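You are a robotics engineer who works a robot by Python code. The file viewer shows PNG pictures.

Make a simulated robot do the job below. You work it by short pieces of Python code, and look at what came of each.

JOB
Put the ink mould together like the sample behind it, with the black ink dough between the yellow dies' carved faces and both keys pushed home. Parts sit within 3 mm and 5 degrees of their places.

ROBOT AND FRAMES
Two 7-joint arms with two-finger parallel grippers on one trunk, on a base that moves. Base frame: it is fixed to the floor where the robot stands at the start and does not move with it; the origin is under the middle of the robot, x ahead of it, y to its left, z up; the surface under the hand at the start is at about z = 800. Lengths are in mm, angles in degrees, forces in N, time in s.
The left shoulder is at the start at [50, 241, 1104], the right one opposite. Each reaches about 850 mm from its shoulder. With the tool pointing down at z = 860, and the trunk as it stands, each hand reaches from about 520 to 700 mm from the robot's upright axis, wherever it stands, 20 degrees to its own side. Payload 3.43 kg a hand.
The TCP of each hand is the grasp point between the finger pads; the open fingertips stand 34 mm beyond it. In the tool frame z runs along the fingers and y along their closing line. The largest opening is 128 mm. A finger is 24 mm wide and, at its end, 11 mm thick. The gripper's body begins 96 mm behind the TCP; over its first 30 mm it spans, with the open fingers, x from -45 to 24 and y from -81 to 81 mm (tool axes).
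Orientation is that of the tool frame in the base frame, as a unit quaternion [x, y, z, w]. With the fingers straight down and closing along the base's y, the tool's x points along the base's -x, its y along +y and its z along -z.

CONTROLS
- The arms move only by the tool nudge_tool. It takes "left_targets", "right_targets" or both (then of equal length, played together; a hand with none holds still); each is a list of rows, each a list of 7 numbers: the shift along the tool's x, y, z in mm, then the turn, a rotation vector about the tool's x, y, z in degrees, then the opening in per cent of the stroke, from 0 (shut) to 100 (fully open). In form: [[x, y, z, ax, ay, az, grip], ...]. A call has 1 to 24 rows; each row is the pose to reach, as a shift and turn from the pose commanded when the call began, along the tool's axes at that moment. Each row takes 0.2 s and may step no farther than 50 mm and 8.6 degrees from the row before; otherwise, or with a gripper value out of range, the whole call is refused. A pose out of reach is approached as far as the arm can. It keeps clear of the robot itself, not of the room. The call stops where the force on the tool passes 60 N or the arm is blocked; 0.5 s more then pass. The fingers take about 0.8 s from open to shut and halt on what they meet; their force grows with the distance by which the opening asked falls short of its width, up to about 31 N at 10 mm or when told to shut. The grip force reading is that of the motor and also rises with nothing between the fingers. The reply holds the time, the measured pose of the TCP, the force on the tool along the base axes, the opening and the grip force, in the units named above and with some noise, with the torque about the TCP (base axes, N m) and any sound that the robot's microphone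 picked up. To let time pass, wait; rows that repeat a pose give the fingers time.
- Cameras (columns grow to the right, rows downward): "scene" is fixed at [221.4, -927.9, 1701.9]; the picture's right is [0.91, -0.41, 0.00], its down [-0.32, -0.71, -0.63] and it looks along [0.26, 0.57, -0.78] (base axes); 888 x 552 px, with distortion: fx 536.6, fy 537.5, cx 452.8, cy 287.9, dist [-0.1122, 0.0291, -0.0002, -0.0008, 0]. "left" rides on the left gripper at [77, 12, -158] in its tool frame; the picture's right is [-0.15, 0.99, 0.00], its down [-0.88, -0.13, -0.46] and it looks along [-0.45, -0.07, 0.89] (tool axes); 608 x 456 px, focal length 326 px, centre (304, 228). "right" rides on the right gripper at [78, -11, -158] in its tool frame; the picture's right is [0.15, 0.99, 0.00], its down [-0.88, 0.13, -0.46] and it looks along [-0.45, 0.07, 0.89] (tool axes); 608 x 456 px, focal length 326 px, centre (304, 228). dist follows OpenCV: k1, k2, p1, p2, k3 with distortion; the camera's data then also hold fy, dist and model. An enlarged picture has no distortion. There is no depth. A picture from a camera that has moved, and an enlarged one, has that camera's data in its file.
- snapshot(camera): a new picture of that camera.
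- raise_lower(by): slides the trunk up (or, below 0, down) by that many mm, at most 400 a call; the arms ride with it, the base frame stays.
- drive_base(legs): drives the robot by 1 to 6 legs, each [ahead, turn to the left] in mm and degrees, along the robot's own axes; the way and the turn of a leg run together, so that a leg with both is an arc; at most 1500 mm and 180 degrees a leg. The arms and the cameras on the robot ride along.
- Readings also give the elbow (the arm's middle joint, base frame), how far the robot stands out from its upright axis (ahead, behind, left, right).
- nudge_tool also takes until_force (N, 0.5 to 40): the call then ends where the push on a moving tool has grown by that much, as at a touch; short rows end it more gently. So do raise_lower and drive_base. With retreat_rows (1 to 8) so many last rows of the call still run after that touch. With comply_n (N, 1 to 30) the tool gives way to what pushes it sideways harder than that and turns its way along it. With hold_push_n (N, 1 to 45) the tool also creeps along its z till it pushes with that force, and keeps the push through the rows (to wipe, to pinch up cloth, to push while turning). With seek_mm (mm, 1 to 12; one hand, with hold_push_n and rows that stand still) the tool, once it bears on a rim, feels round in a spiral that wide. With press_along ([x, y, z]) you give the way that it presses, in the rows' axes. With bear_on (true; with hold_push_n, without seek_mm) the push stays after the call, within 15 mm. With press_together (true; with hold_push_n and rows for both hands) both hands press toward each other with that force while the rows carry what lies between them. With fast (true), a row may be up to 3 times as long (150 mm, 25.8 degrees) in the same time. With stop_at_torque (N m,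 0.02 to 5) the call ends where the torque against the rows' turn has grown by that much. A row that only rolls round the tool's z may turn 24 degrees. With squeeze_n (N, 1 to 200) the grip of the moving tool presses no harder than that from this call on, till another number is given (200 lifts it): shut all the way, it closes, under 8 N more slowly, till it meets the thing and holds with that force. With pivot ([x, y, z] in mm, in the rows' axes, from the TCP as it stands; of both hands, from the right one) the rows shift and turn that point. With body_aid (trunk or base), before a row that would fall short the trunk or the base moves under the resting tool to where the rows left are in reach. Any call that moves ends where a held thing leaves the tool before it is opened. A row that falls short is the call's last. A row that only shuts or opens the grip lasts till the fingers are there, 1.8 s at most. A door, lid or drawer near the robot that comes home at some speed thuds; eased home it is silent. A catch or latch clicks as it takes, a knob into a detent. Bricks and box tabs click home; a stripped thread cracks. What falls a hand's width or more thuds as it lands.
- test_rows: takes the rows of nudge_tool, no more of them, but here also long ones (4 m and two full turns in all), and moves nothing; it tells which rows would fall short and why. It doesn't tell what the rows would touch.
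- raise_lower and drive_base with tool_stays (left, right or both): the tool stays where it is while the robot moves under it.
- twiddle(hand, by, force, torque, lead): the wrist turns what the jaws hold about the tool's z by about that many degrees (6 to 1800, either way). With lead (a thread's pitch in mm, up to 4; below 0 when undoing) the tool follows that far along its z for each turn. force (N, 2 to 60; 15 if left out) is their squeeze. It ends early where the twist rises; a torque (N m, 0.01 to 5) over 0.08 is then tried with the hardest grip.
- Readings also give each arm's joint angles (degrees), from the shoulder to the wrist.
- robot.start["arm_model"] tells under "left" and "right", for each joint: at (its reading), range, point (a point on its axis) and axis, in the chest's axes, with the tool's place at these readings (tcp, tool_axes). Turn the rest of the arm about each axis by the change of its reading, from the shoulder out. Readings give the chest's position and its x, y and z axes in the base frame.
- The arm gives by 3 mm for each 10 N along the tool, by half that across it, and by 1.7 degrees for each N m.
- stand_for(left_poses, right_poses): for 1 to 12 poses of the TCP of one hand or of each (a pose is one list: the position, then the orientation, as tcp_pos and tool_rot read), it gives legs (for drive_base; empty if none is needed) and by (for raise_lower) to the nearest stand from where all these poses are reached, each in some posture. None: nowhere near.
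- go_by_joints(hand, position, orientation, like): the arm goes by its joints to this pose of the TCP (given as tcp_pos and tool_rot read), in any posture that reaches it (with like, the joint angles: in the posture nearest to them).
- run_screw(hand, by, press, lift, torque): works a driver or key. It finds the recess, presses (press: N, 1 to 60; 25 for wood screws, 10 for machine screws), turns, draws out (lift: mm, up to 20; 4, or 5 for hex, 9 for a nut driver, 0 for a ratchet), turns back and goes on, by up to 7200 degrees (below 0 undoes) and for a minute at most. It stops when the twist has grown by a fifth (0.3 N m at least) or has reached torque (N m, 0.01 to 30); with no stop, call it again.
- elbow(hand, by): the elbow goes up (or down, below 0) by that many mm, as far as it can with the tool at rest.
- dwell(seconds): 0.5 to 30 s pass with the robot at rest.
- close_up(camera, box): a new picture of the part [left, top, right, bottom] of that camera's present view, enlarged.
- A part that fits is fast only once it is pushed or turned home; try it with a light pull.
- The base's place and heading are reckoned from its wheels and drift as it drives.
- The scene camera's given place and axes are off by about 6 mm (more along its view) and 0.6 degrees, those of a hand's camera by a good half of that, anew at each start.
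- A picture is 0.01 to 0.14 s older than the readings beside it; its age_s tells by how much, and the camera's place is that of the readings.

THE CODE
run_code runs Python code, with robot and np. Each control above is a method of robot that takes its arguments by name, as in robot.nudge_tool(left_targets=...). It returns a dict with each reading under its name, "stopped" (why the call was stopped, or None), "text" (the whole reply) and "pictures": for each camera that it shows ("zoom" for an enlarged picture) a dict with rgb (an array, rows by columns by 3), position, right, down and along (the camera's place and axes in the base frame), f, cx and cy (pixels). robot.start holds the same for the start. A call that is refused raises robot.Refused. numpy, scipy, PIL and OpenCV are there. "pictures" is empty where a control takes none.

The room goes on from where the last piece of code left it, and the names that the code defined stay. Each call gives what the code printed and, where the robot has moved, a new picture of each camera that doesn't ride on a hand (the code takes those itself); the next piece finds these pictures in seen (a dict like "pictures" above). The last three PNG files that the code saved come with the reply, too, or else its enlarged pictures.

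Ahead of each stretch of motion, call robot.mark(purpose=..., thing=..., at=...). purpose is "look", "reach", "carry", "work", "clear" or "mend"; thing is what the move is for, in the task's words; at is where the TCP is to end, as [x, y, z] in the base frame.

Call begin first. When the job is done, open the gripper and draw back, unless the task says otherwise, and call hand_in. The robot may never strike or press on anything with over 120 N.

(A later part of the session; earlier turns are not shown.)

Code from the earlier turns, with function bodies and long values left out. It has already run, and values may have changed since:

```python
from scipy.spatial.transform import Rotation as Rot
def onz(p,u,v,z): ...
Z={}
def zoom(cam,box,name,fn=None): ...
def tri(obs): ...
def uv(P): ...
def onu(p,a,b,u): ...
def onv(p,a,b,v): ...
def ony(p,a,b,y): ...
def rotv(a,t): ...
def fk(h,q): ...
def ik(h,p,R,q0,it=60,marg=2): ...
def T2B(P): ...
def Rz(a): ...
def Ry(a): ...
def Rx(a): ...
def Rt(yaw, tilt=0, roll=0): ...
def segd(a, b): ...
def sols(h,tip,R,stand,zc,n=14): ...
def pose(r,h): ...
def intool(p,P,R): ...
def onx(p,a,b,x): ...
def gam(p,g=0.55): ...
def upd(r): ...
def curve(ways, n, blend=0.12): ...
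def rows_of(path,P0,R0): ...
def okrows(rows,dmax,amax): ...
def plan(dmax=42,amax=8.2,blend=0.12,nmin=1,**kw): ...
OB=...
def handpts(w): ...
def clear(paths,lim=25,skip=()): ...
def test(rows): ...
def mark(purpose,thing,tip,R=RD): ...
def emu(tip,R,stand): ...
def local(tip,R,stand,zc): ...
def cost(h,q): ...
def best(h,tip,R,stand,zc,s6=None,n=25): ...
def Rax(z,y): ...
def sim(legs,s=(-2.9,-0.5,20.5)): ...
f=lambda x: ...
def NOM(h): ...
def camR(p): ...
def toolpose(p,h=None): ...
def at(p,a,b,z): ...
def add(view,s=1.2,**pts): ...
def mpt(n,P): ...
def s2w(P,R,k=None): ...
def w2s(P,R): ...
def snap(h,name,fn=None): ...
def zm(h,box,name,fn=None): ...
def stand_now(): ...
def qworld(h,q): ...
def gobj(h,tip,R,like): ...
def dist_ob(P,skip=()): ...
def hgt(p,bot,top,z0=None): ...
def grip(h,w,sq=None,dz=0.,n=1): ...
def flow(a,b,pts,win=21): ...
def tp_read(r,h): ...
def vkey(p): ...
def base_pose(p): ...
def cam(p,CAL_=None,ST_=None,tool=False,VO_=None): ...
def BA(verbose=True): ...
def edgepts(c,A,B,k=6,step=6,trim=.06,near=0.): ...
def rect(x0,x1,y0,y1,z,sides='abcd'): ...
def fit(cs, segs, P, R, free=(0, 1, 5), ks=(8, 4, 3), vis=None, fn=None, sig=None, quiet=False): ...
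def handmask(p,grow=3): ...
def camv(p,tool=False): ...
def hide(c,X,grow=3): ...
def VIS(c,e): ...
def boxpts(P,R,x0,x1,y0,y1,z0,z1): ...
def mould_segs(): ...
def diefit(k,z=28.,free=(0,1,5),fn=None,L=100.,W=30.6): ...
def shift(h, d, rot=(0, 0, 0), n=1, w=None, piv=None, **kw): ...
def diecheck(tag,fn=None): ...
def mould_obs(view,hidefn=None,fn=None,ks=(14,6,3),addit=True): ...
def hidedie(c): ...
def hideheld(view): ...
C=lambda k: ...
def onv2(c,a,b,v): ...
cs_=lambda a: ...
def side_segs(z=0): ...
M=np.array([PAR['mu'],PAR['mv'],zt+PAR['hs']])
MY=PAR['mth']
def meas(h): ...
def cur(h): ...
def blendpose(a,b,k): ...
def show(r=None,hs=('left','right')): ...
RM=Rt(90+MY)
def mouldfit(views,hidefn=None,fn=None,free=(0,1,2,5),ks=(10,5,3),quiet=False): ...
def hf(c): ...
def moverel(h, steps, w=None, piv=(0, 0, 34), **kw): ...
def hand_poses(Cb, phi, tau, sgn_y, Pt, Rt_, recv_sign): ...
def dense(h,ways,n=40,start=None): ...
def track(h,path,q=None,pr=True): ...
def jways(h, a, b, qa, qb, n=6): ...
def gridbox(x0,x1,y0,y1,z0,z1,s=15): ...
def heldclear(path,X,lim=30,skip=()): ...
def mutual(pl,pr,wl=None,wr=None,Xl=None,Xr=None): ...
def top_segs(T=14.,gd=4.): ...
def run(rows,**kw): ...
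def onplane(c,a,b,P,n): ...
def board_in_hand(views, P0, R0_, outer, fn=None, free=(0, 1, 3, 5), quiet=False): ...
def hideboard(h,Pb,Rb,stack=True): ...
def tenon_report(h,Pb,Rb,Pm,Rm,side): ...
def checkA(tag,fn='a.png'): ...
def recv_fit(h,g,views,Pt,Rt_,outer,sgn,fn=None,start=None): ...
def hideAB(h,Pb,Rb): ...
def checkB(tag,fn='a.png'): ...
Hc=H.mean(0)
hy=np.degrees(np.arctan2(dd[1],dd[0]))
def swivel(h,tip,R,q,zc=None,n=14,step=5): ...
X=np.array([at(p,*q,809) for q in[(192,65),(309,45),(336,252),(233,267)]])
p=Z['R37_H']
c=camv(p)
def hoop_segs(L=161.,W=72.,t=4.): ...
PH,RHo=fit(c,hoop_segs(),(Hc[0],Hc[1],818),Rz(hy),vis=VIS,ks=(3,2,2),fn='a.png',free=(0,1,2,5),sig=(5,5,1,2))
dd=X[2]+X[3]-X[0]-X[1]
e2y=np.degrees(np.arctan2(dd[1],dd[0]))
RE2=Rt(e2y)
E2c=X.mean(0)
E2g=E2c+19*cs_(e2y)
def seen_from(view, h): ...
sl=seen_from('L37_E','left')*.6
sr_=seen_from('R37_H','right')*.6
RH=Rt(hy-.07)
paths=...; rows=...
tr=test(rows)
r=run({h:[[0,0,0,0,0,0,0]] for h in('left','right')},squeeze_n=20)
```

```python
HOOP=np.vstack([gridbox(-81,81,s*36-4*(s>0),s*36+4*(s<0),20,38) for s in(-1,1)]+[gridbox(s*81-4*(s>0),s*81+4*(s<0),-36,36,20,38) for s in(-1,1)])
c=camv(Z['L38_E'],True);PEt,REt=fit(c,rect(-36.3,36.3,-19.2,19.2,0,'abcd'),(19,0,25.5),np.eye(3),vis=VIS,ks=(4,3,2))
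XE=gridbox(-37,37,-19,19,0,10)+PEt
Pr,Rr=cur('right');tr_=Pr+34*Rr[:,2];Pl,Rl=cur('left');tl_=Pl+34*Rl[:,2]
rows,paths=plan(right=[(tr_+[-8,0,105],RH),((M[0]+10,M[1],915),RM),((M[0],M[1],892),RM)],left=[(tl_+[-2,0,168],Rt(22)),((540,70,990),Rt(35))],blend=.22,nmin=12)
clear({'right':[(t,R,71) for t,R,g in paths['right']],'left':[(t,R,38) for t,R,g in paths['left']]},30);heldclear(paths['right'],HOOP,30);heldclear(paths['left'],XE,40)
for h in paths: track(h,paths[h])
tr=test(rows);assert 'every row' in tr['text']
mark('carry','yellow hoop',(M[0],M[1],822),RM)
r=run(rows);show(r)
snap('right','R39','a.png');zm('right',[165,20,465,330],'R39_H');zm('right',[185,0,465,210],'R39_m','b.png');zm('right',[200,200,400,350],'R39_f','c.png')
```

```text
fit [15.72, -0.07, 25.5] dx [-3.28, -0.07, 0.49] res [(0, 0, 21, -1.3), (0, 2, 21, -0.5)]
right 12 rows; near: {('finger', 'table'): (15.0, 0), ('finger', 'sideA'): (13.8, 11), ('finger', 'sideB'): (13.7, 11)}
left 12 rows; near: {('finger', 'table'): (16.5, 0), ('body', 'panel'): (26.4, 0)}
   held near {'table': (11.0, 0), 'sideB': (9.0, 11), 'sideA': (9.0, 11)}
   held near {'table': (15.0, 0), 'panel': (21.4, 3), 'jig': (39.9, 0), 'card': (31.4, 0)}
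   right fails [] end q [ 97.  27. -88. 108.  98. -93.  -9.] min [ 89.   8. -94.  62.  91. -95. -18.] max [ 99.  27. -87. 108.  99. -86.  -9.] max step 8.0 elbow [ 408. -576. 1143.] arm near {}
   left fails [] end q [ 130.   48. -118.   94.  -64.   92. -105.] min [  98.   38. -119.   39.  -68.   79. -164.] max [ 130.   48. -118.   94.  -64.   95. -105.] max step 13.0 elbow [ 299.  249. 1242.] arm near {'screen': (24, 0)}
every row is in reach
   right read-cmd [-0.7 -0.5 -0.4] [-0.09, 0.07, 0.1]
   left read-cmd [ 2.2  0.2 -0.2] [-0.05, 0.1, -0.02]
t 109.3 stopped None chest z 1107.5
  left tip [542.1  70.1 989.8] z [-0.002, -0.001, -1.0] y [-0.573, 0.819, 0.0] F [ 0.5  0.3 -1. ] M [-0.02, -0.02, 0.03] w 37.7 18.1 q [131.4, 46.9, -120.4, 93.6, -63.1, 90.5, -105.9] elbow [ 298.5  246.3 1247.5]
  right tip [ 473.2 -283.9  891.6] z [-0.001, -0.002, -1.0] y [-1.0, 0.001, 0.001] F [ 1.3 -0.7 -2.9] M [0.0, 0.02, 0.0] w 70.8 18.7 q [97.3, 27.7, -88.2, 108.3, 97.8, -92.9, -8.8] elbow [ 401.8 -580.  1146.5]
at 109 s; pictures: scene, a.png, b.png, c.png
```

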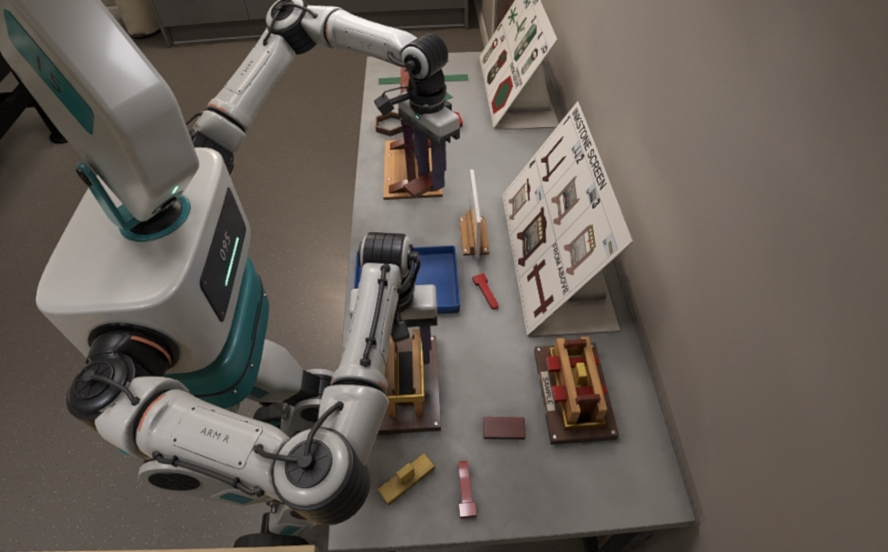

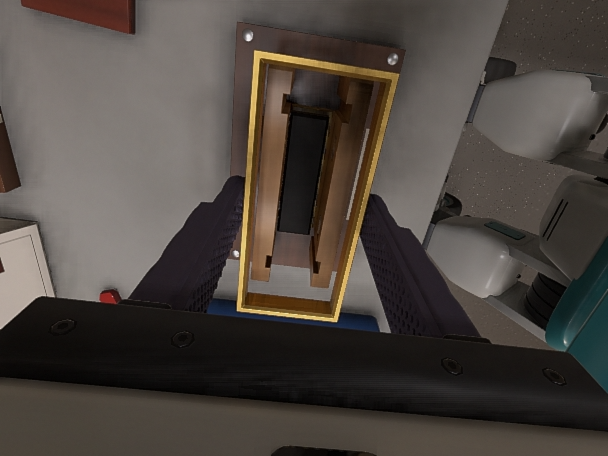

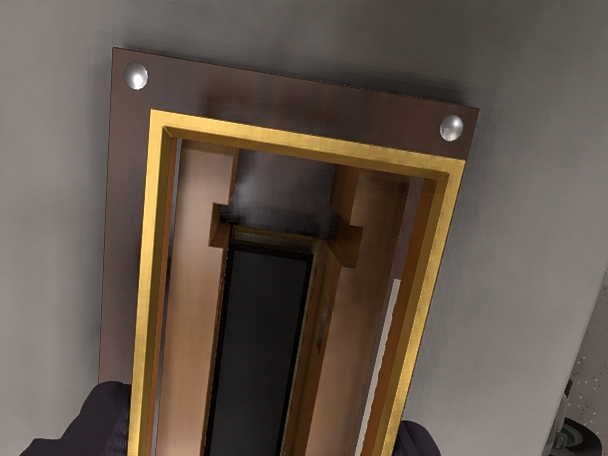

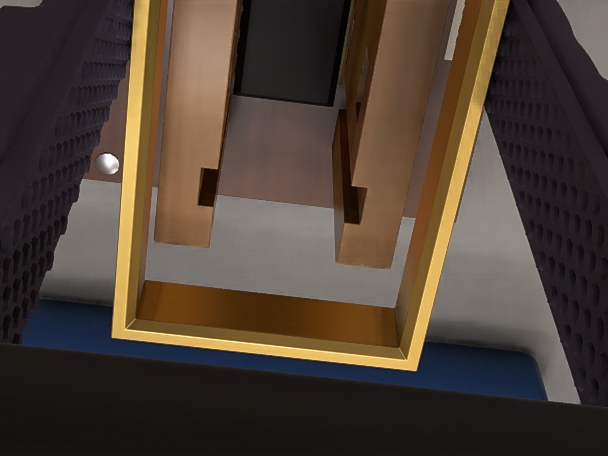

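```python
print(flow(Z['R38_H'],Z['R39_H'],[(217,45),(428,78),(193,425),(333,440)]).round(2).tolist())
c=camv(Z['R39_H'],True);c['mask']=handmask(Z['R39_H'],1)
Ph,Rh=fit(c,rect(-80.5,80.5,-35.6,35.6,0),(0,0,20),np.eye(3),vis=VIS,ks=(3,2),free=(0,1,2,5))
P_,R_=meas('right')
def hf(c): hide(c,boxpts(P_,R_,-81,81,-36,36,20,38),3)
Pm,Rm=mouldfit(['R39_m','R39_f'],hf,'a.png')
print('hoop centre in mould',Rm.T@(P_+R_@Ph-Pm),np.degrees(Rot.from_matrix(Rm.T@R_@Rh@Rt(90).T).as_rotvec()))
cf=cam(Z['R39_f']);cm=cam(Z['R39_m']);zb=(P_+R_@(Ph+[0,0,17]))[2];ztop=Pm[2]+60
inm=lambda c,q,z:(Rm.T@(onz(c,*q,z)-Pm)).round(1).tolist()
print('hoop inner bottom far',inm(cf,(144,280),zb),inm(cf,(395,308),zb),'near',inm(cm,(177,138),zb),inm(cm,(424,177),zb))
print('boards far end',inm(cf,(155,243),ztop-2),inm(cf,(209,247),ztop-2),inm(cf,(338,264),ztop-2),inm(cf,(391,268),ztop-2))
print('boards near',inm(cm,(181,142),ztop),inm(cm,(409,180),ztop),'grooves',[inm(cm,q,ztop) for q in[(213,203),(209,246),(361,227),(356,267)]],[inm(cf,q,ztop) for q in[(203,168),(198,205),(367,188),(360,224)]])
```

```text
[[-0.3700000047683716, -0.7400000095367432], [-0.8799999952316284, 0.6299999952316284], [-0.09000000357627869, -7.239999771118164], [-0.17000000178813934, -0.15000000596046448]]
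  fit [-0.69, -0.25, 21.54] dx [-0.69, -0.25, 1.54, 0.2] res [(0, 0, 49, -0.0), (0, 1, 36, -0.0), (0, 2, 48, 0.0)]
  fit [473.93, -283.16, 817.08] dx [0.0, 0.22, -0.87, 0.06] res [(0, 0, 61, -0.1), (0, 1, 48, 0.0), (1, 2, 3, 0.0)]
hoop centre in mould [-0.4 -0.1 87. ] [-0.1  0.1 -0.2]
hoop inner bottom far [30.6, 77.5, 70.0] [-31.6, 77.6, 70.0] near [30.1, -75.4, 70.0] [-31.9, -75.4, 70.0]
boards far end [29.8, 75.1, 58.0] [16.1, 74.4, 58.0] [-17.2, 75.2, 58.0] [-30.9, 74.6, 58.0]
boards near [30.0, -74.4, 60.0] [-30.4, -74.0, 60.0] grooves [[20.2, -61.1, 60.0], [20.0, -50.1, 60.0], [-20.2, -60.8, 60.0], [-21.0, -50.3, 60.0]] [[19.7, 49.9, 60.0], [19.9, 60.7, 60.0], [-20.5, 50.1, 60.0], [-20.5, 60.8, 60.0]]
at 109 s; pictures: a.png
```

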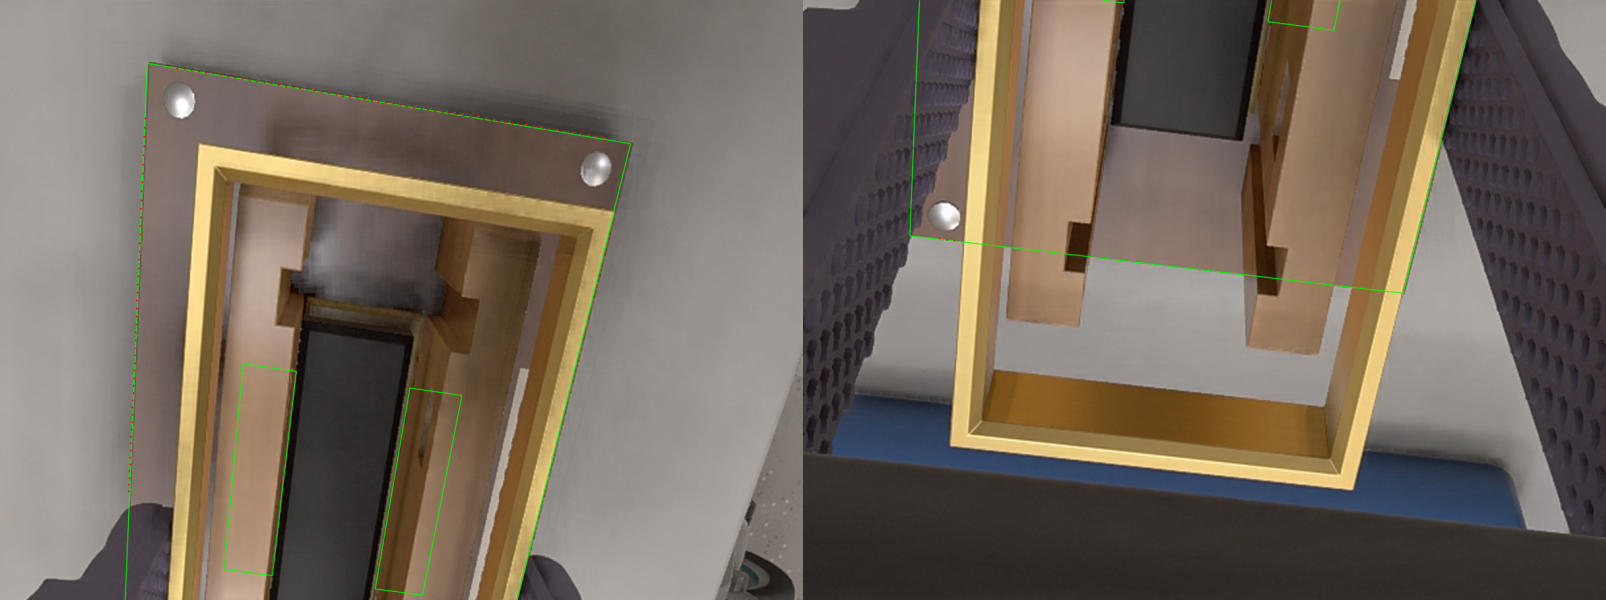

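```python
mark('work','yellow hoop',(M[0],M[1],822),RM)
ro=(0,0,0.12)
r=moverel('right',[((0.35,-0.5,-z),ro) for z in(3,7,11,15,20,26,34,42,50,58,64,68,71,74)],until_force=5);show(r,['right'])
snap('right','R40','a.png');zm('right',[165,0,485,330],'R40_H','b.png')
```

```text
right read-cmd [ 0.5 -0.  -0. ] [-0.03, -0.12, -0.05]
t 113.3 stopped stopped in row 14 (right hand): the force on the tool changed by as much as was asked; the commanded pose now lies on the row's line, as far along as the tool got chest z 1107.5
  right tip [ 474.6 -284.1  822.2] z [0.002, -0.001, -1.0] y [-1.0, 0.001, -0.002] F [ 0.2  0.9 -2.2] M [-0.07, -0.02, 0.0] w 70.8 19.4 q [90.0, 27.8, -92.9, 109.0, 89.1, -87.3, -8.5] elbow [ 404.  -580.8 1108.5]
at 113 s; pictures: scene, a.png, b.png
```

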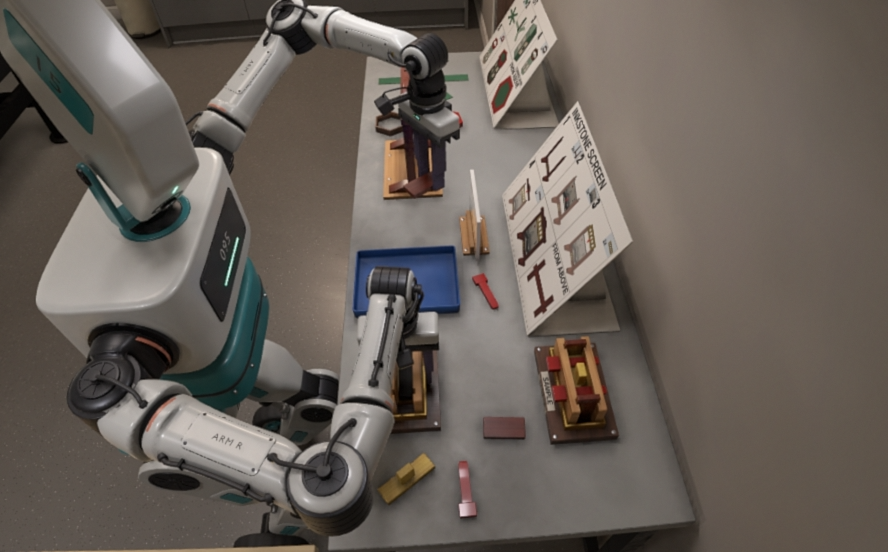

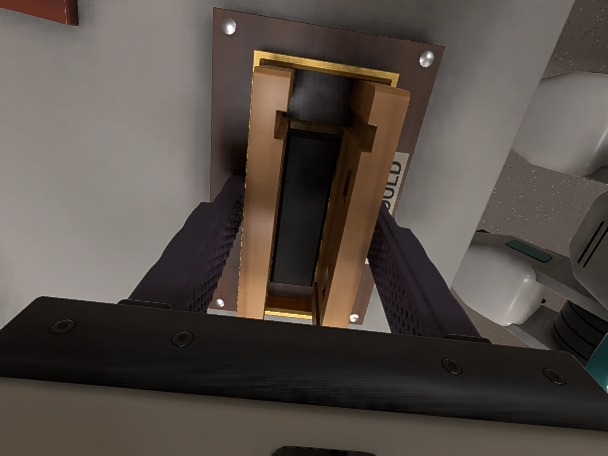

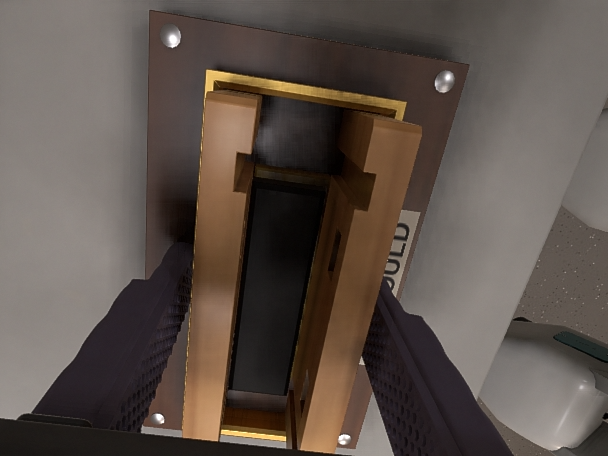

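```python
mark('clear','yellow hoop',(474,-284,900),RM)
r=grip('right',84)
OB['hoop']=(438,510,-364,-203,818,836)
zm('left',[200,70,420,290],'L40_E','a.png')
c=cam(Z['L40_E'],tool=True)
def end_segs(L=72.6,W=38.4,z=0): return rect(-L/2,L/2,-W/2,W/2,z)
PEt,REt=fit(camv(Z['L40_E'],True),end_segs(),(19,0,25.5),np.eye(3),vis=VIS,ks=(9,4,2.5),fn='b.png')
RGE=Rt(90,-90);gE=(np.array([474,-205,925.]),RGE)
Pr,Rr=cur('right');tr_=Pr+34*Rr[:,2]
rows,paths=plan(left=[((500,-40,965),Rt(62,-35)),gE],right=[(tr_+[0,0,85],RM,84),((474,-270,1010),Rt(35),40),((474,-200,1018),Rt(0),30)],blend=.22)
XE=gridbox(-36,36,-19,19,0,10)+[19,0,25]
clear({'right':paths['right'],'left':[(t,R,38) for t,R,g in paths['left']]},35);heldclear(paths['left'],XE,40);mutual(paths['left'],paths['right'],wl=38,Xl=XE)
for h in paths: track(h,paths[h])
tr=test(rows)
```

```text
right read-cmd [ 0.5  0.  -0. ] [-0.03, -0.09, -0.04]
  fit [20.02, -0.04, 25.5] dx [1.02, -0.04, 0.35] res [(0, 0, 23, -1.1), (0, 1, 24, 0.2), (0, 2, 23, -0.5), (0, 3, 19, 1.8)]
right 15 rows; near: {('finger', 'mould'): (22.1, 0), ('finger', 'stack'): (25.8, 0), ('finger', 'sideA'): (10.6, 1), ('finger', 'sideB'): (11.0, 1), ('finger', 'hoop'): (7.1, 0)}
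left 15 rows; near: {('finger', 'sideA'): (34.1, 14), ('finger', 'sideB'): (34.1, 14)}
   held near {'sideA': (29.1, 14), 'sideB': (29.1, 14)}
   hands apart [222, 215, 209, 206, 190, 170, 145, 124, 104, 80, 53, 32, 31, 36, 39]
   left fails [] end q [  70.   57. -100.  107.    8.   41. -124.] min [  70.   46. -120.   88.  -61.   41. -124.] max [ 131.   59. -100.  107.    8.   91.  -87.] max step 8.0 elbow [ 297.  278. 1042.] arm near {'screen': (27, 10)}
   right fails [] end q [115.  10. -87.  88. 115. -98.  80.] min [  92.   10.  -91.   88.   91. -101.   -9.] max [115.  27. -84. 109. 115. -89.  80.] max step 8.0 elbow [ 404. -488. 1240.] arm near {}
every row is in reach
at 114 s; pictures: scene, a.png, b.png
```

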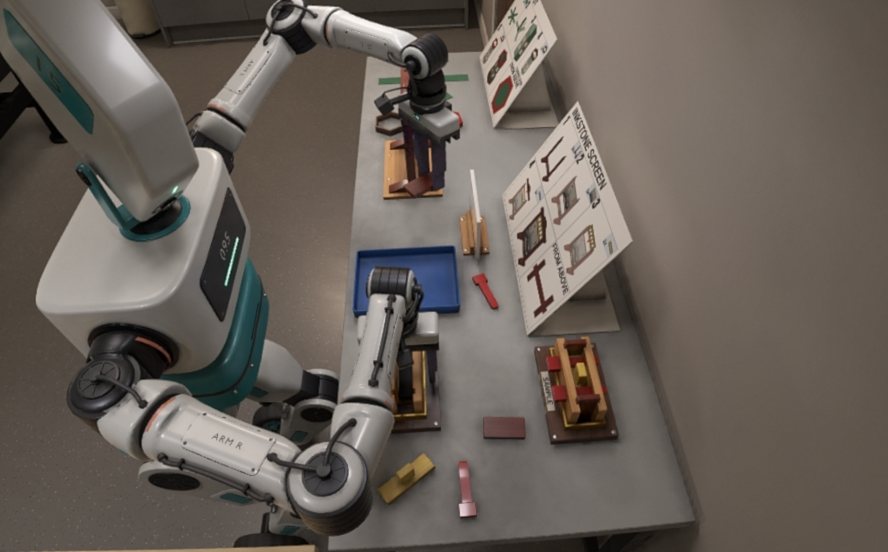

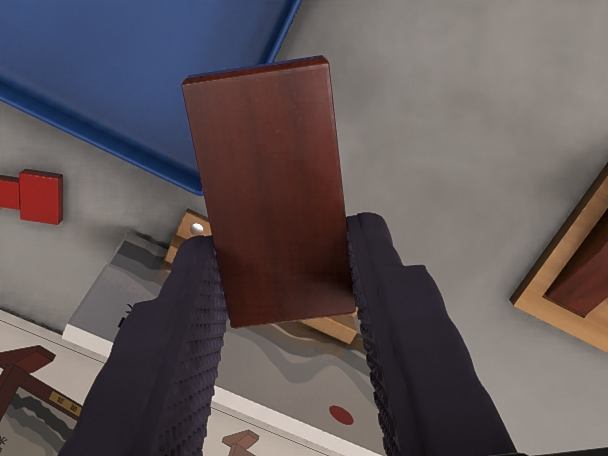

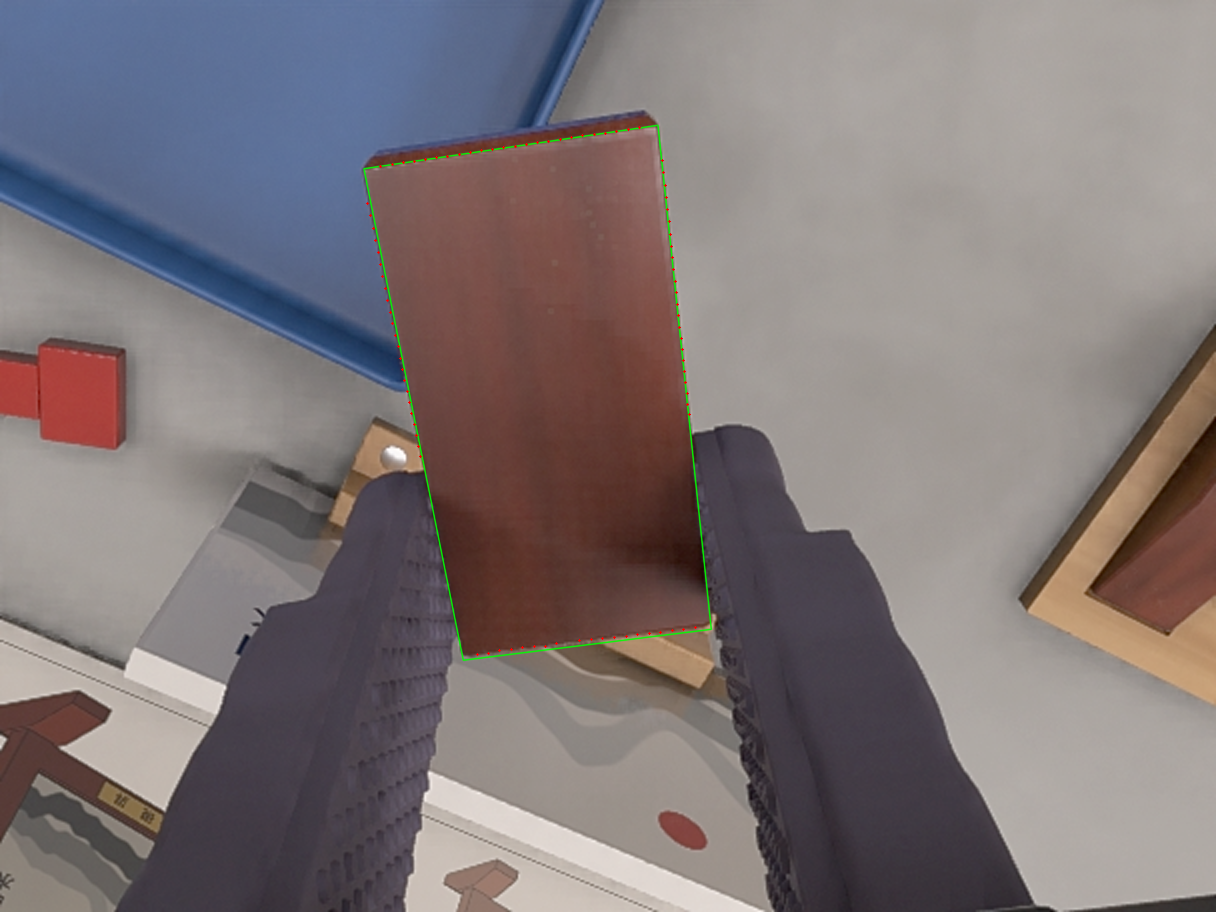

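```python
mark('carry','far end board',gE[0],gE[1])
r=run(rows);show(r)
snap('right','R41','a.png');zm('right',[225,110,385,230],'R41_E','b.png');snap('left','L41','c.png');zm('left',[200,70,420,290],'L41_E')
PEt2,REt2=fit(camv(Z['L41_E'],True),end_segs(72,39),PEt,REt,vis=VIS,ks=(4,2.5))
```

```text
left read-cmd [0.9 0.3 1.4] [0.2, -0.14, 0.04]
   right read-cmd [ 0.2 -0.  -1.8] [0.34, 0.06, -0.14]
t 118.0 stopped None chest z 1106.2
  left tip [ 474.9 -204.7  926.3] z [0.001, -1.0, -0.003] y [-1.0, -0.001, -0.002] F [-0.  -0.4  0.9] M [-0.02, -0.02, -0.02] w 37.7 18.5 q [71.3, 56.7, -100.6, 106.8, 8.4, 40.9, -124.0] elbow [ 301.4  279.6 1042.1]
  right tip [ 474.2 -199.8 1016.2] z [-0.001, 0.006, -1.0] y [0.002, 1.0, 0.006] F [ 0.5 -0.1  0.3] M [-0.02, -0.01, -0.01] w 35.6 0.0 q [115.3, 11.1, -87.5, 88.4, 114.9, -97.4, 80.1] elbow [ 402.1 -490.2 1239.7]
  fit [20.33, -0.08, 25.5] dx [0.31, -0.04, -0.1] res [(0, 0, 23, 0.7), (0, 1, 25, -0.0), (0, 2, 23, 0.6), (0, 3, 12, -0.2)]
at 118 s; pictures: scene, a.png, b.png, c.png
```

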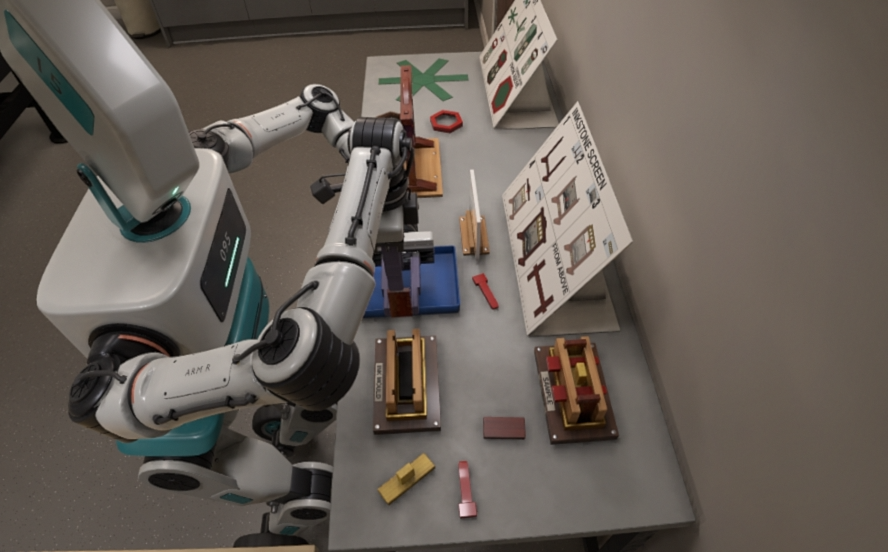

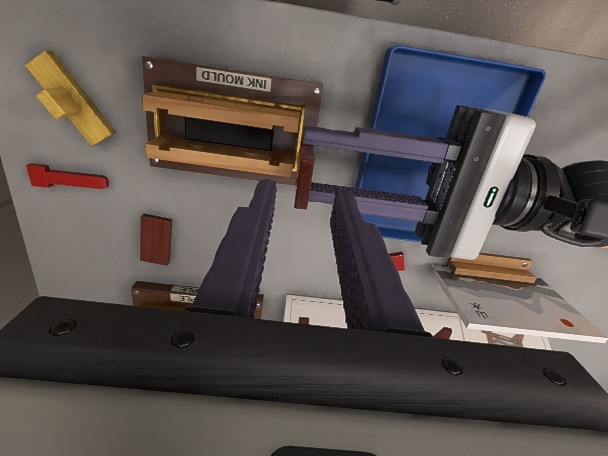

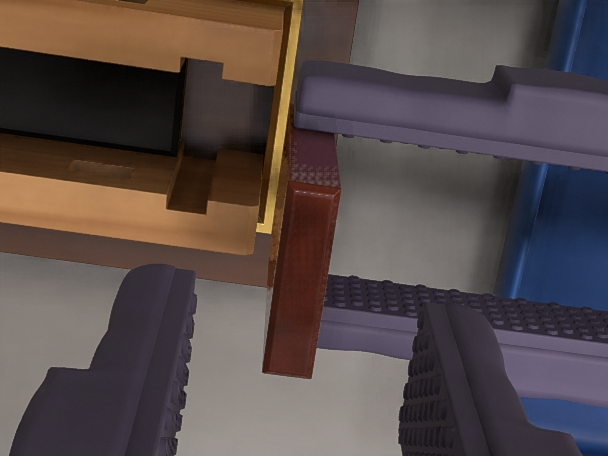

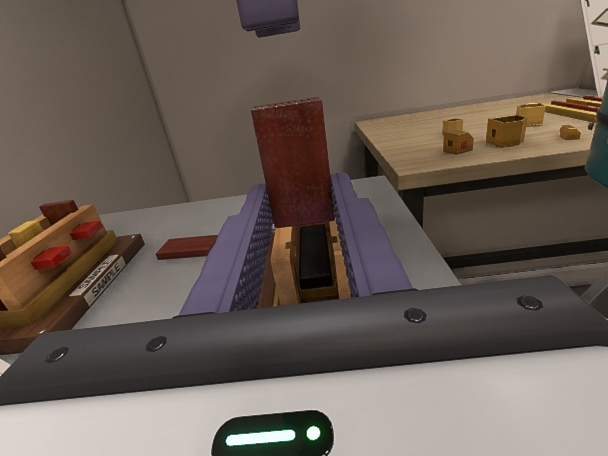

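```python
Pl,Rl=cur('left');Pr,Rr=meas('right');ztop=(Pl+Rl@(PEt2+[36,0,4.5]))[2];print(Pl+Rl@(PEt2+[36,0,4.5]))
c=cam(Z['R41_E']);X=np.array([onz(c,*q,ztop-.7) for q in[(287,181),(341,189),(312,378),(262,372)]]);print(X,np.linalg.norm(np.roll(X,-1,0)-X,axis=1))
t=Rr.T@(X.mean(0)+[0,0,.7]-Pr);dd=X[2]+X[3]-X[0]-X[1];print('top in tool',t,np.degrees(np.arctan2(dd[1],dd[0])))
Pc,Rc=cur('right');print(Pc+34*Rc[:,2],np.degrees(Rot.from_matrix(Rt(0)@Rc.T).as_rotvec()),np.degrees(Rot.from_matrix(RGE@Rl.T).as_rotvec()))
mark('reach','far end board',(474,-201,962),Rt(0))
d=np.r_[X.mean(0)[:2]-(Pr+34*Rr[:,2])[:2],ztop-20-(Pc+34*Rc[:,2])[2]];dr=np.degrees(Rot.from_matrix(Rt(0)@Rc.T).as_rotvec());print(d)
r=moverel('right',[(d*f,dr*f) for f in(.15,.45,.75,.93,1)],w=24);show(r,['right'])
zm('right',[225,130,385,250],'R42_E','a.png');zm('left',[200,50,420,250],'L42_E','b.png')
```

```text
[ 474.4 -201.   981.8]
[[ 455.1 -204.7  981.1]
 [ 455.2 -194.6  981.1]
 [ 493.5 -194.5  981.1]
 [ 493.6 -204.5  981.1]] [10.  38.3 10.  38.4]
top in tool [-0.2  0.  68.4] 0.24413177410506107
[ 474.1 -199.9 1017.4] [-0.1 -0.   0. ] [-0.1  0.  -0. ]
[  0.2   0.2 -55.6]
   right read-cmd [ 0.4 -1.   1.7] [0.36, -0.05, -0.14]
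t 119.4 stopped None chest z 1106.2
  right tip [ 474.6 -200.5  963.5] z [0.001, 0.006, -1.0] y [0.002, 1.0, 0.006] F [-0.6  0.2 -0.2] M [0.0, -0.01, -0.01] w 24.4 0.0 q [110.2, 12.1, -90.4, 93.5, 110.0, -92.3, 82.3] elbow [ 412.6 -496.1 1210.8]
at 119 s; pictures: scene, a.png, b.png
```

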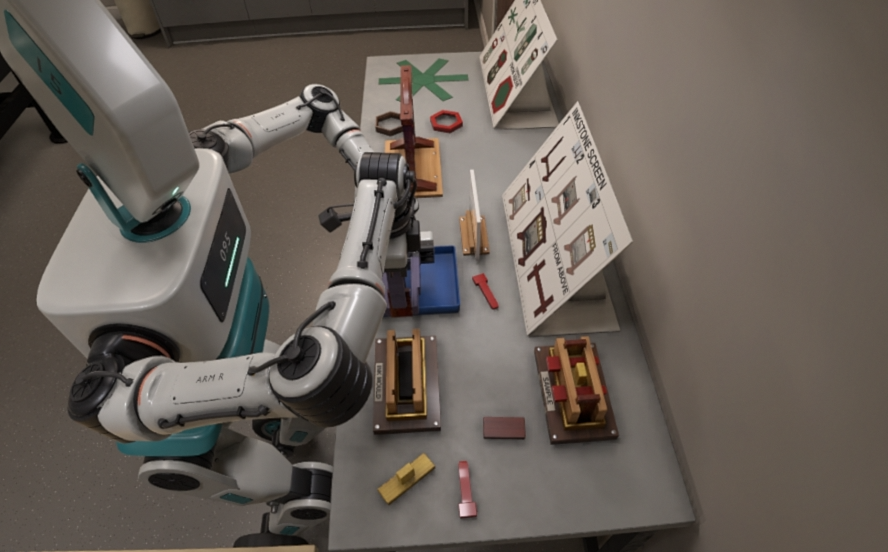

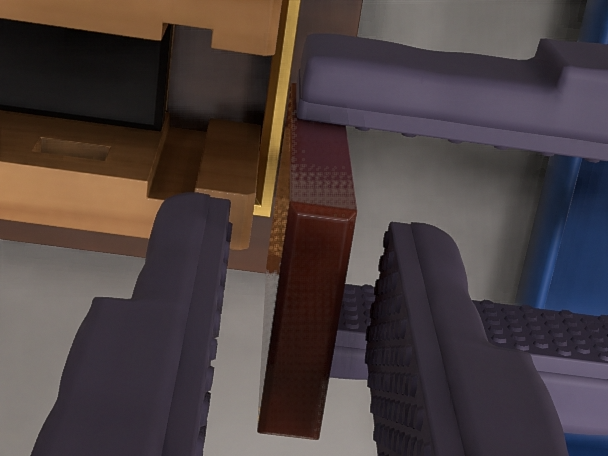

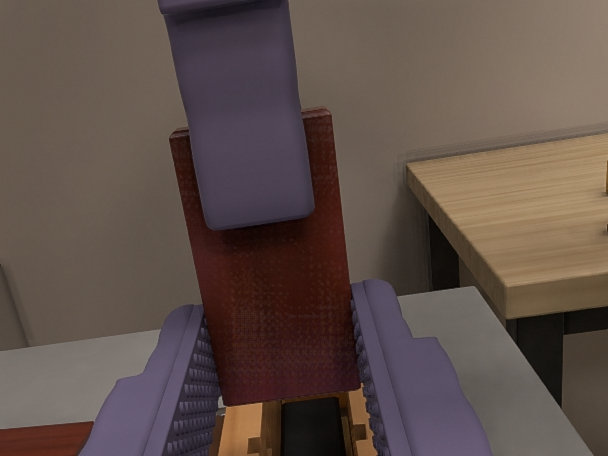

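```python
r=grip('right',0,200);show(r,['right']);assert 7<r['right_grip_width']<11.5
mark('clear','far end board',gE[0]+[0,50,0],gE[1])
r=grip('left',54);show(r)
zm('left',[200,50,420,250],'L43_E','b.png');zm('right',[235,110,375,260],'R43_E','a.png')
Pl,Rl=meas('left');c=camv(Z['L43_E']);Pr,Rr=meas('right');hide(c,boxpts(Pr,Rr,-13,13,4,22,-96,35))
Oe,Re=fit(c,end_segs(72,38.7),Pl+Rl@PEt2,Rl@REt2,free=(0,2,4),vis=VIS,ks=(5,3))
print('board face centre in right tool',Rr.T@(Oe-Pr),Rr.T@Re[:,0])
```

```text
right read-cmd [ 0.3 -0.6  1.6] [-0.07, 0.12, -0.12]
t 120.4 stopped None chest z 1106.2
  right tip [ 474.5 -200.4  963.6] z [-0.002, -0.0, -1.0] y [0.002, 1.0, -0.0] F [ 0.6  0.4 -0.2] M [0.06, 0.0, 0.04] w 9.0 30.9 q [110.2, 11.8, -90.4, 93.3, 110.1, -92.5, 82.2] elbow [ 408.6 -492.2 1212. ]
   left read-cmd [ 0.7 -0.   1. ] [-0.0, 0.0, -0.33]
t 121.2 stopped None chest z 1106.2
  left tip [ 474.8 -204.9  926.5] z [-0.006, -1.0, -0.001] y [-1.0, 0.006, -0.001] F [ 0.8  0.1 -0.5] M [-0.04, 0.0, -0.04] w 54.2 0.0 q [71.2, 56.6, -100.5, 106.7, 8.5, 41.0, -124.1] elbow [ 300.2  281.1 1043.7]
  right tip [ 474.5 -200.5  963.5] z [-0.002, -0.002, -1.0] y [0.002, 1.0, -0.002] F [ 0.1  0.4 -0.3] M [0.02, -0.02, 0.01] w 9.0 30.7 q [110.3, 11.8, -90.5, 93.2, 110.1, -92.6, 82.2] elbow [ 408.6 -492.2 1212. ]
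  fit [474.88, -196.43, 946.67] dx [-0.03, -0.12, 0.04] res [(0, 0, 45, 0.2), (0, 1, 4, -0.3), (0, 2, 46, 0.2), (0, 3, 23, 0.0)]
board face centre in right tool [-0.3  4.1 50.8] [ 0. -0. -1.]
at 121 s; pictures: scene, b.png, a.png
```

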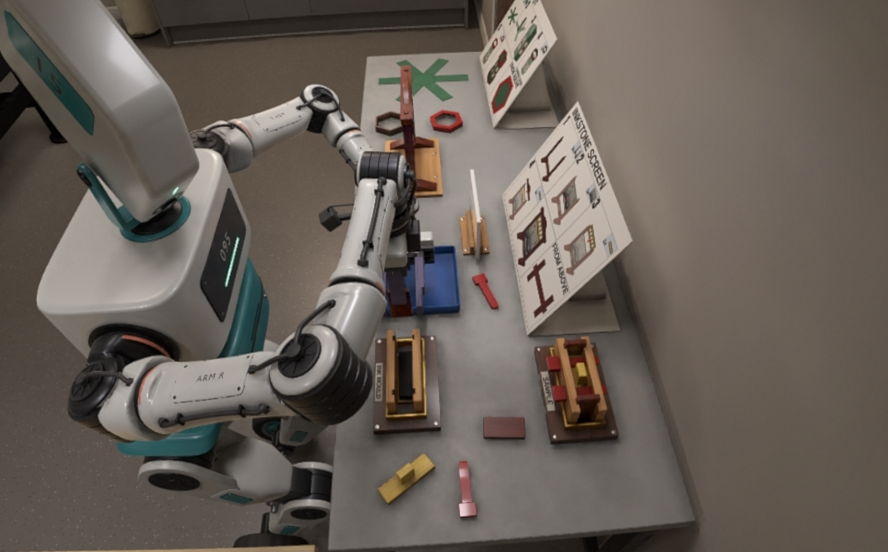

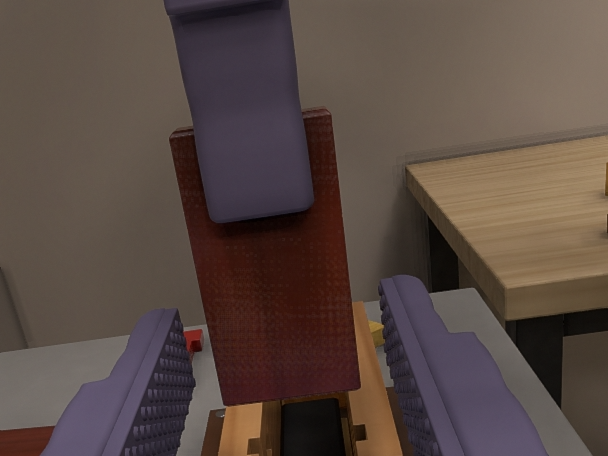

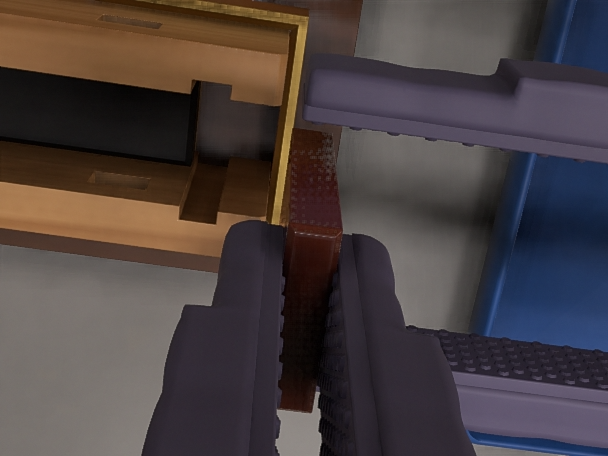

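```python
G2=M+Rz(MY)@[-0.3,55.4,0];R0y=Rt(MY)
mark('carry','far end board',(G2[0],G2[1],871),R0y)
rows,paths=plan(right=[((G2[0],G2[1],955),R0y),((G2[0],G2[1],935.5),R0y)],left=[((474.5,-178,926),RGE)],dmax=16,blend=.4)
r=run(rows);show(r)
snap('right','R44','a.png');zm('right',[245,115,365,205],'R44_t','b.png');zm('right',[90,30,400,262],'R44_m');zm('left',[240,180,380,300],'L44_t','c.png')
```

```text
right read-cmd [ 0.9 -1.2 -0.8] [-0.13, 0.09, 0.04]
   left read-cmd [ 1.3 -0.6 -1.2] [0.09, -0.16, -0.07]
t 122.6 stopped None chest z 1109.1
  left tip [ 475.8 -178.6  924.7] z [-0.001, -1.0, -0.002] y [-1.0, 0.001, -0.003] F [-0.9  0.  -0.3] M [0.04, 0.01, -0.03] w 54.2 0.0 q [71.1, 59.8, -100.6, 105.4, 7.2, 45.2, -123.2] elbow [ 288.9  286.1 1047.6]
  right tip [ 474.6 -229.2  934.7] z [-0.002, -0.002, -1.0] y [0.002, 1.0, -0.002] F [-0.8  0.7 -0.9] M [0.03, -0.01, 0.03] w 9.0 31.5 q [108.2, 17.1, -92.9, 99.1, 107.6, -89.8, 82.0] elbow [ 409.  -521.9 1198.8]
at 123 s; pictures: scene, a.png, b.png, c.png
```

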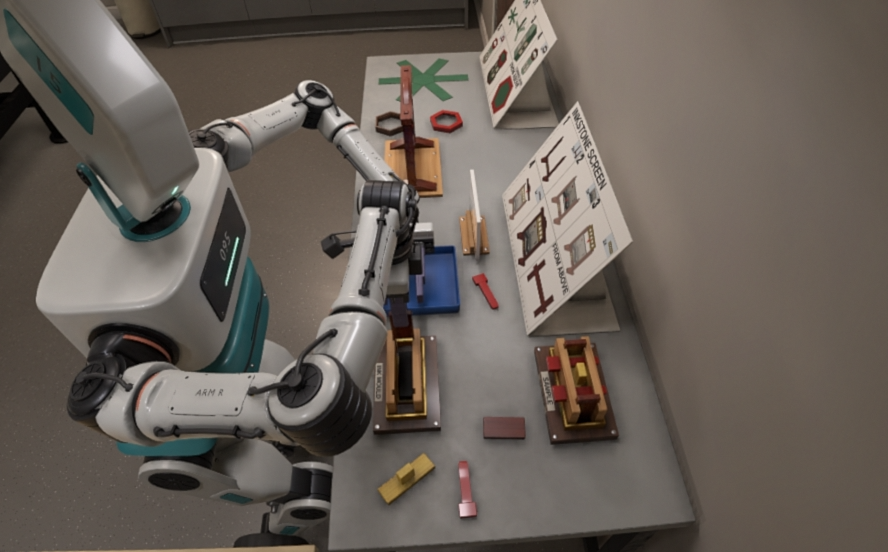

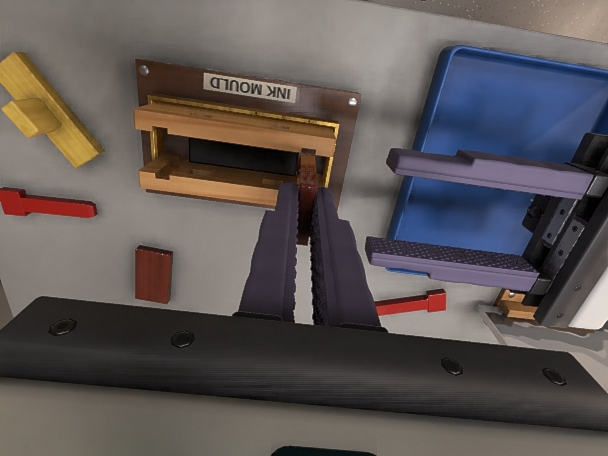

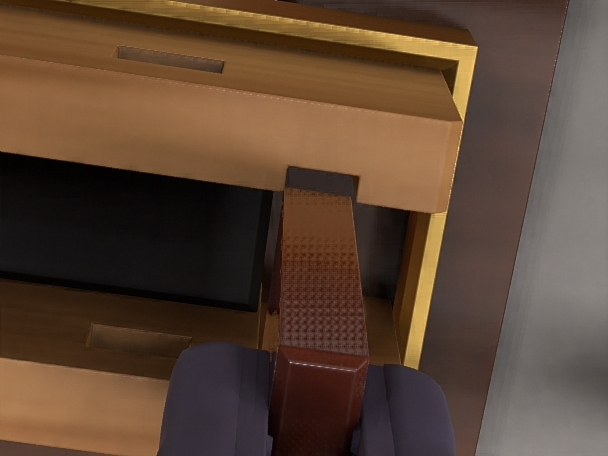

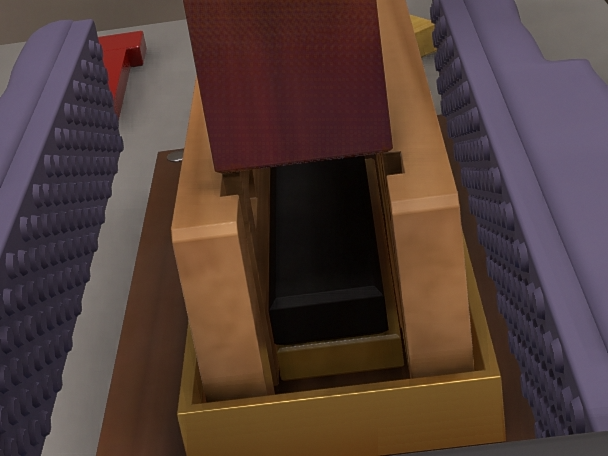

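```python
c=cam(Z['R44_t']);Pr,Rr=meas('right');zb=(Pr+Rr@[0,0,86.3])[2]
print('R board',onz(c,285,187,zb),onz(c,350,196,zb),'groove',[onz(c,*q,878).round(2).tolist() for q in[(288,166),(359,176),(357,203)]],'model board',Pr+Rr@[19.2-.3,-5,86.8],Pr+Rr@[19.2-.3,5,86.8])
c=cam(Z['L44_t']);g=[onz(c,*q,878) for q in[(219,197),(404,173),(222,174),(401,152)]];print('L groove',np.round(g,2).tolist())
vb=(g[0][1]+g[1][1])/2-.6
print('L board',[onv2(c,*q,vb).round(2).tolist() for q in[(215,171),(391,151),(185,5),(377,5)]])
def hideall(c): hide(c,boxpts(M,Rz(MY),-37,37,-82,82,0,19),3);hide(c,boxpts(M,Rz(MY),-31,31,-76,76,0,61),3)
def sides_top():
    s=[]
    for a in(-1,1):
        s+=[((a*30.2,-72,60),(a*30.2,72,60)),((a*16.2,-49,60),(a*16.2,49,60))]
        for b in(-1,1): s+=[((a*16.2,b*50,60),(a*20.2,b*50,60)),((a*16.2,b*61,60),(a*20.2,b*61,60)),((a*20.2,b*50,60),(a*20.2,b*61,60)),((a*16.2,b*62,60),(a*16.2,b*72,60))]
    return s
Pm,Rm=mouldfit(['R44_m'],hideall,'a.png');print('board bottom in mould',Rm.T@(Pr+Rr@[-.3,0,86.8]-Pm),np.degrees(Rot.from_matrix(Rm.T@Rr@Rt(0).T).as_rotvec()))
```

```text
R board [ 455.7 -234.   882.4] [ 455.7 -224.3  882.4] groove [[453.63, -233.81, 878.0], [453.64, -223.13, 878.0], [457.69, -222.8, 878.0]] model board [ 455.6 -234.3  881.9] [ 455.7 -224.3  881.9]
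L groove [[494.4, -222.96, 878.0], [454.01, -222.71, 878.0], [494.17, -233.93, 878.0], [453.73, -232.96, 878.0]]
L board [[494.25, -223.44, 884.14], [456.2, -223.44, 883.29], [493.85, -223.44, 922.0], [455.55, -223.44, 916.29]]
  fit [473.45, -283.8, 817.45] dx [-0.48, -0.42, -0.51, -0.11] res [(0, 0, 12, -0.0), (0, 2, 35, 0.0), (0, 3, 72, -0.1)]
board bottom in mould [ 1.1 54.4 64.5] [-0.1  0.1  0.2]
at 123 s; pictures: a.png
```

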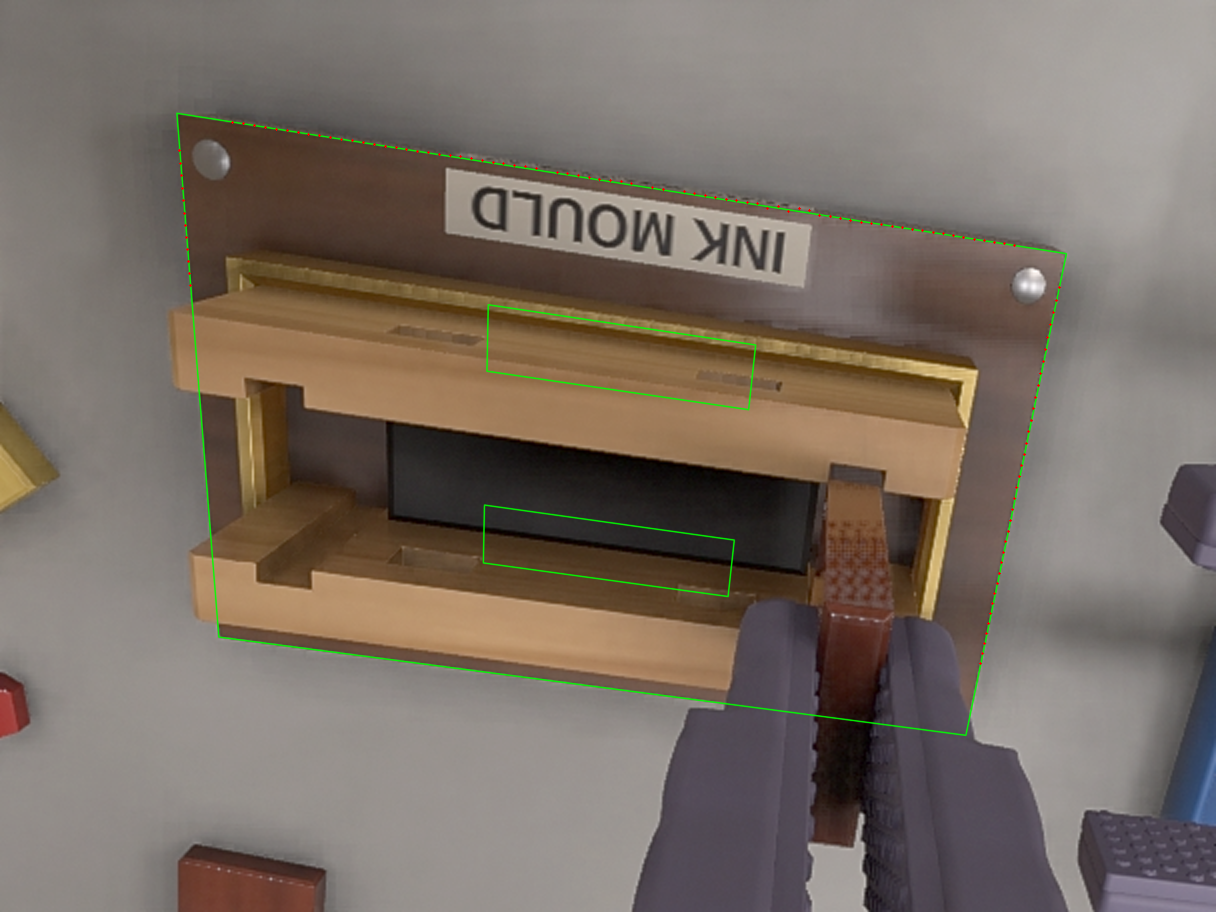

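```python
mark('work','far end board',(G2[0],G2[1],871),R0y)
ro=(0.05,0,-0.1)
r=moverel('right',[((-1.05,0.75,-z),ro) for z in(1,3,6,10,15,22,30,38,46,54,60,64,67,69)],piv=(0,0,86.8),until_force=4);show(r,['right'])
snap('right','R45','a.png');zm('left',[230,150,400,310],'L45_t','c.png')
```

```text
right read-cmd [ 0.1 -0.7  0. ] [-0.05, 0.1, 0.25]
t 126.6 stopped stopped in row 14 (right hand): the force on the tool changed by as much as was asked; the commanded pose now lies on the row's line, as far along as the tool got chest z 1108.1
  right tip [ 473.  -228.2  872. ] z [-0.002, -0.0, -1.0] y [0.0, 1.0, -0.0] F [-0.4 -0.4  0.7] M [-0.01, -0.0, -0.01] w 9.0 31.2 q [102.5, 17.0, -97.8, 102.1, 101.0, -83.7, 84.0] elbow [ 416.2 -525.  1168.8]
at 127 s; pictures: scene, a.png, c.png
```

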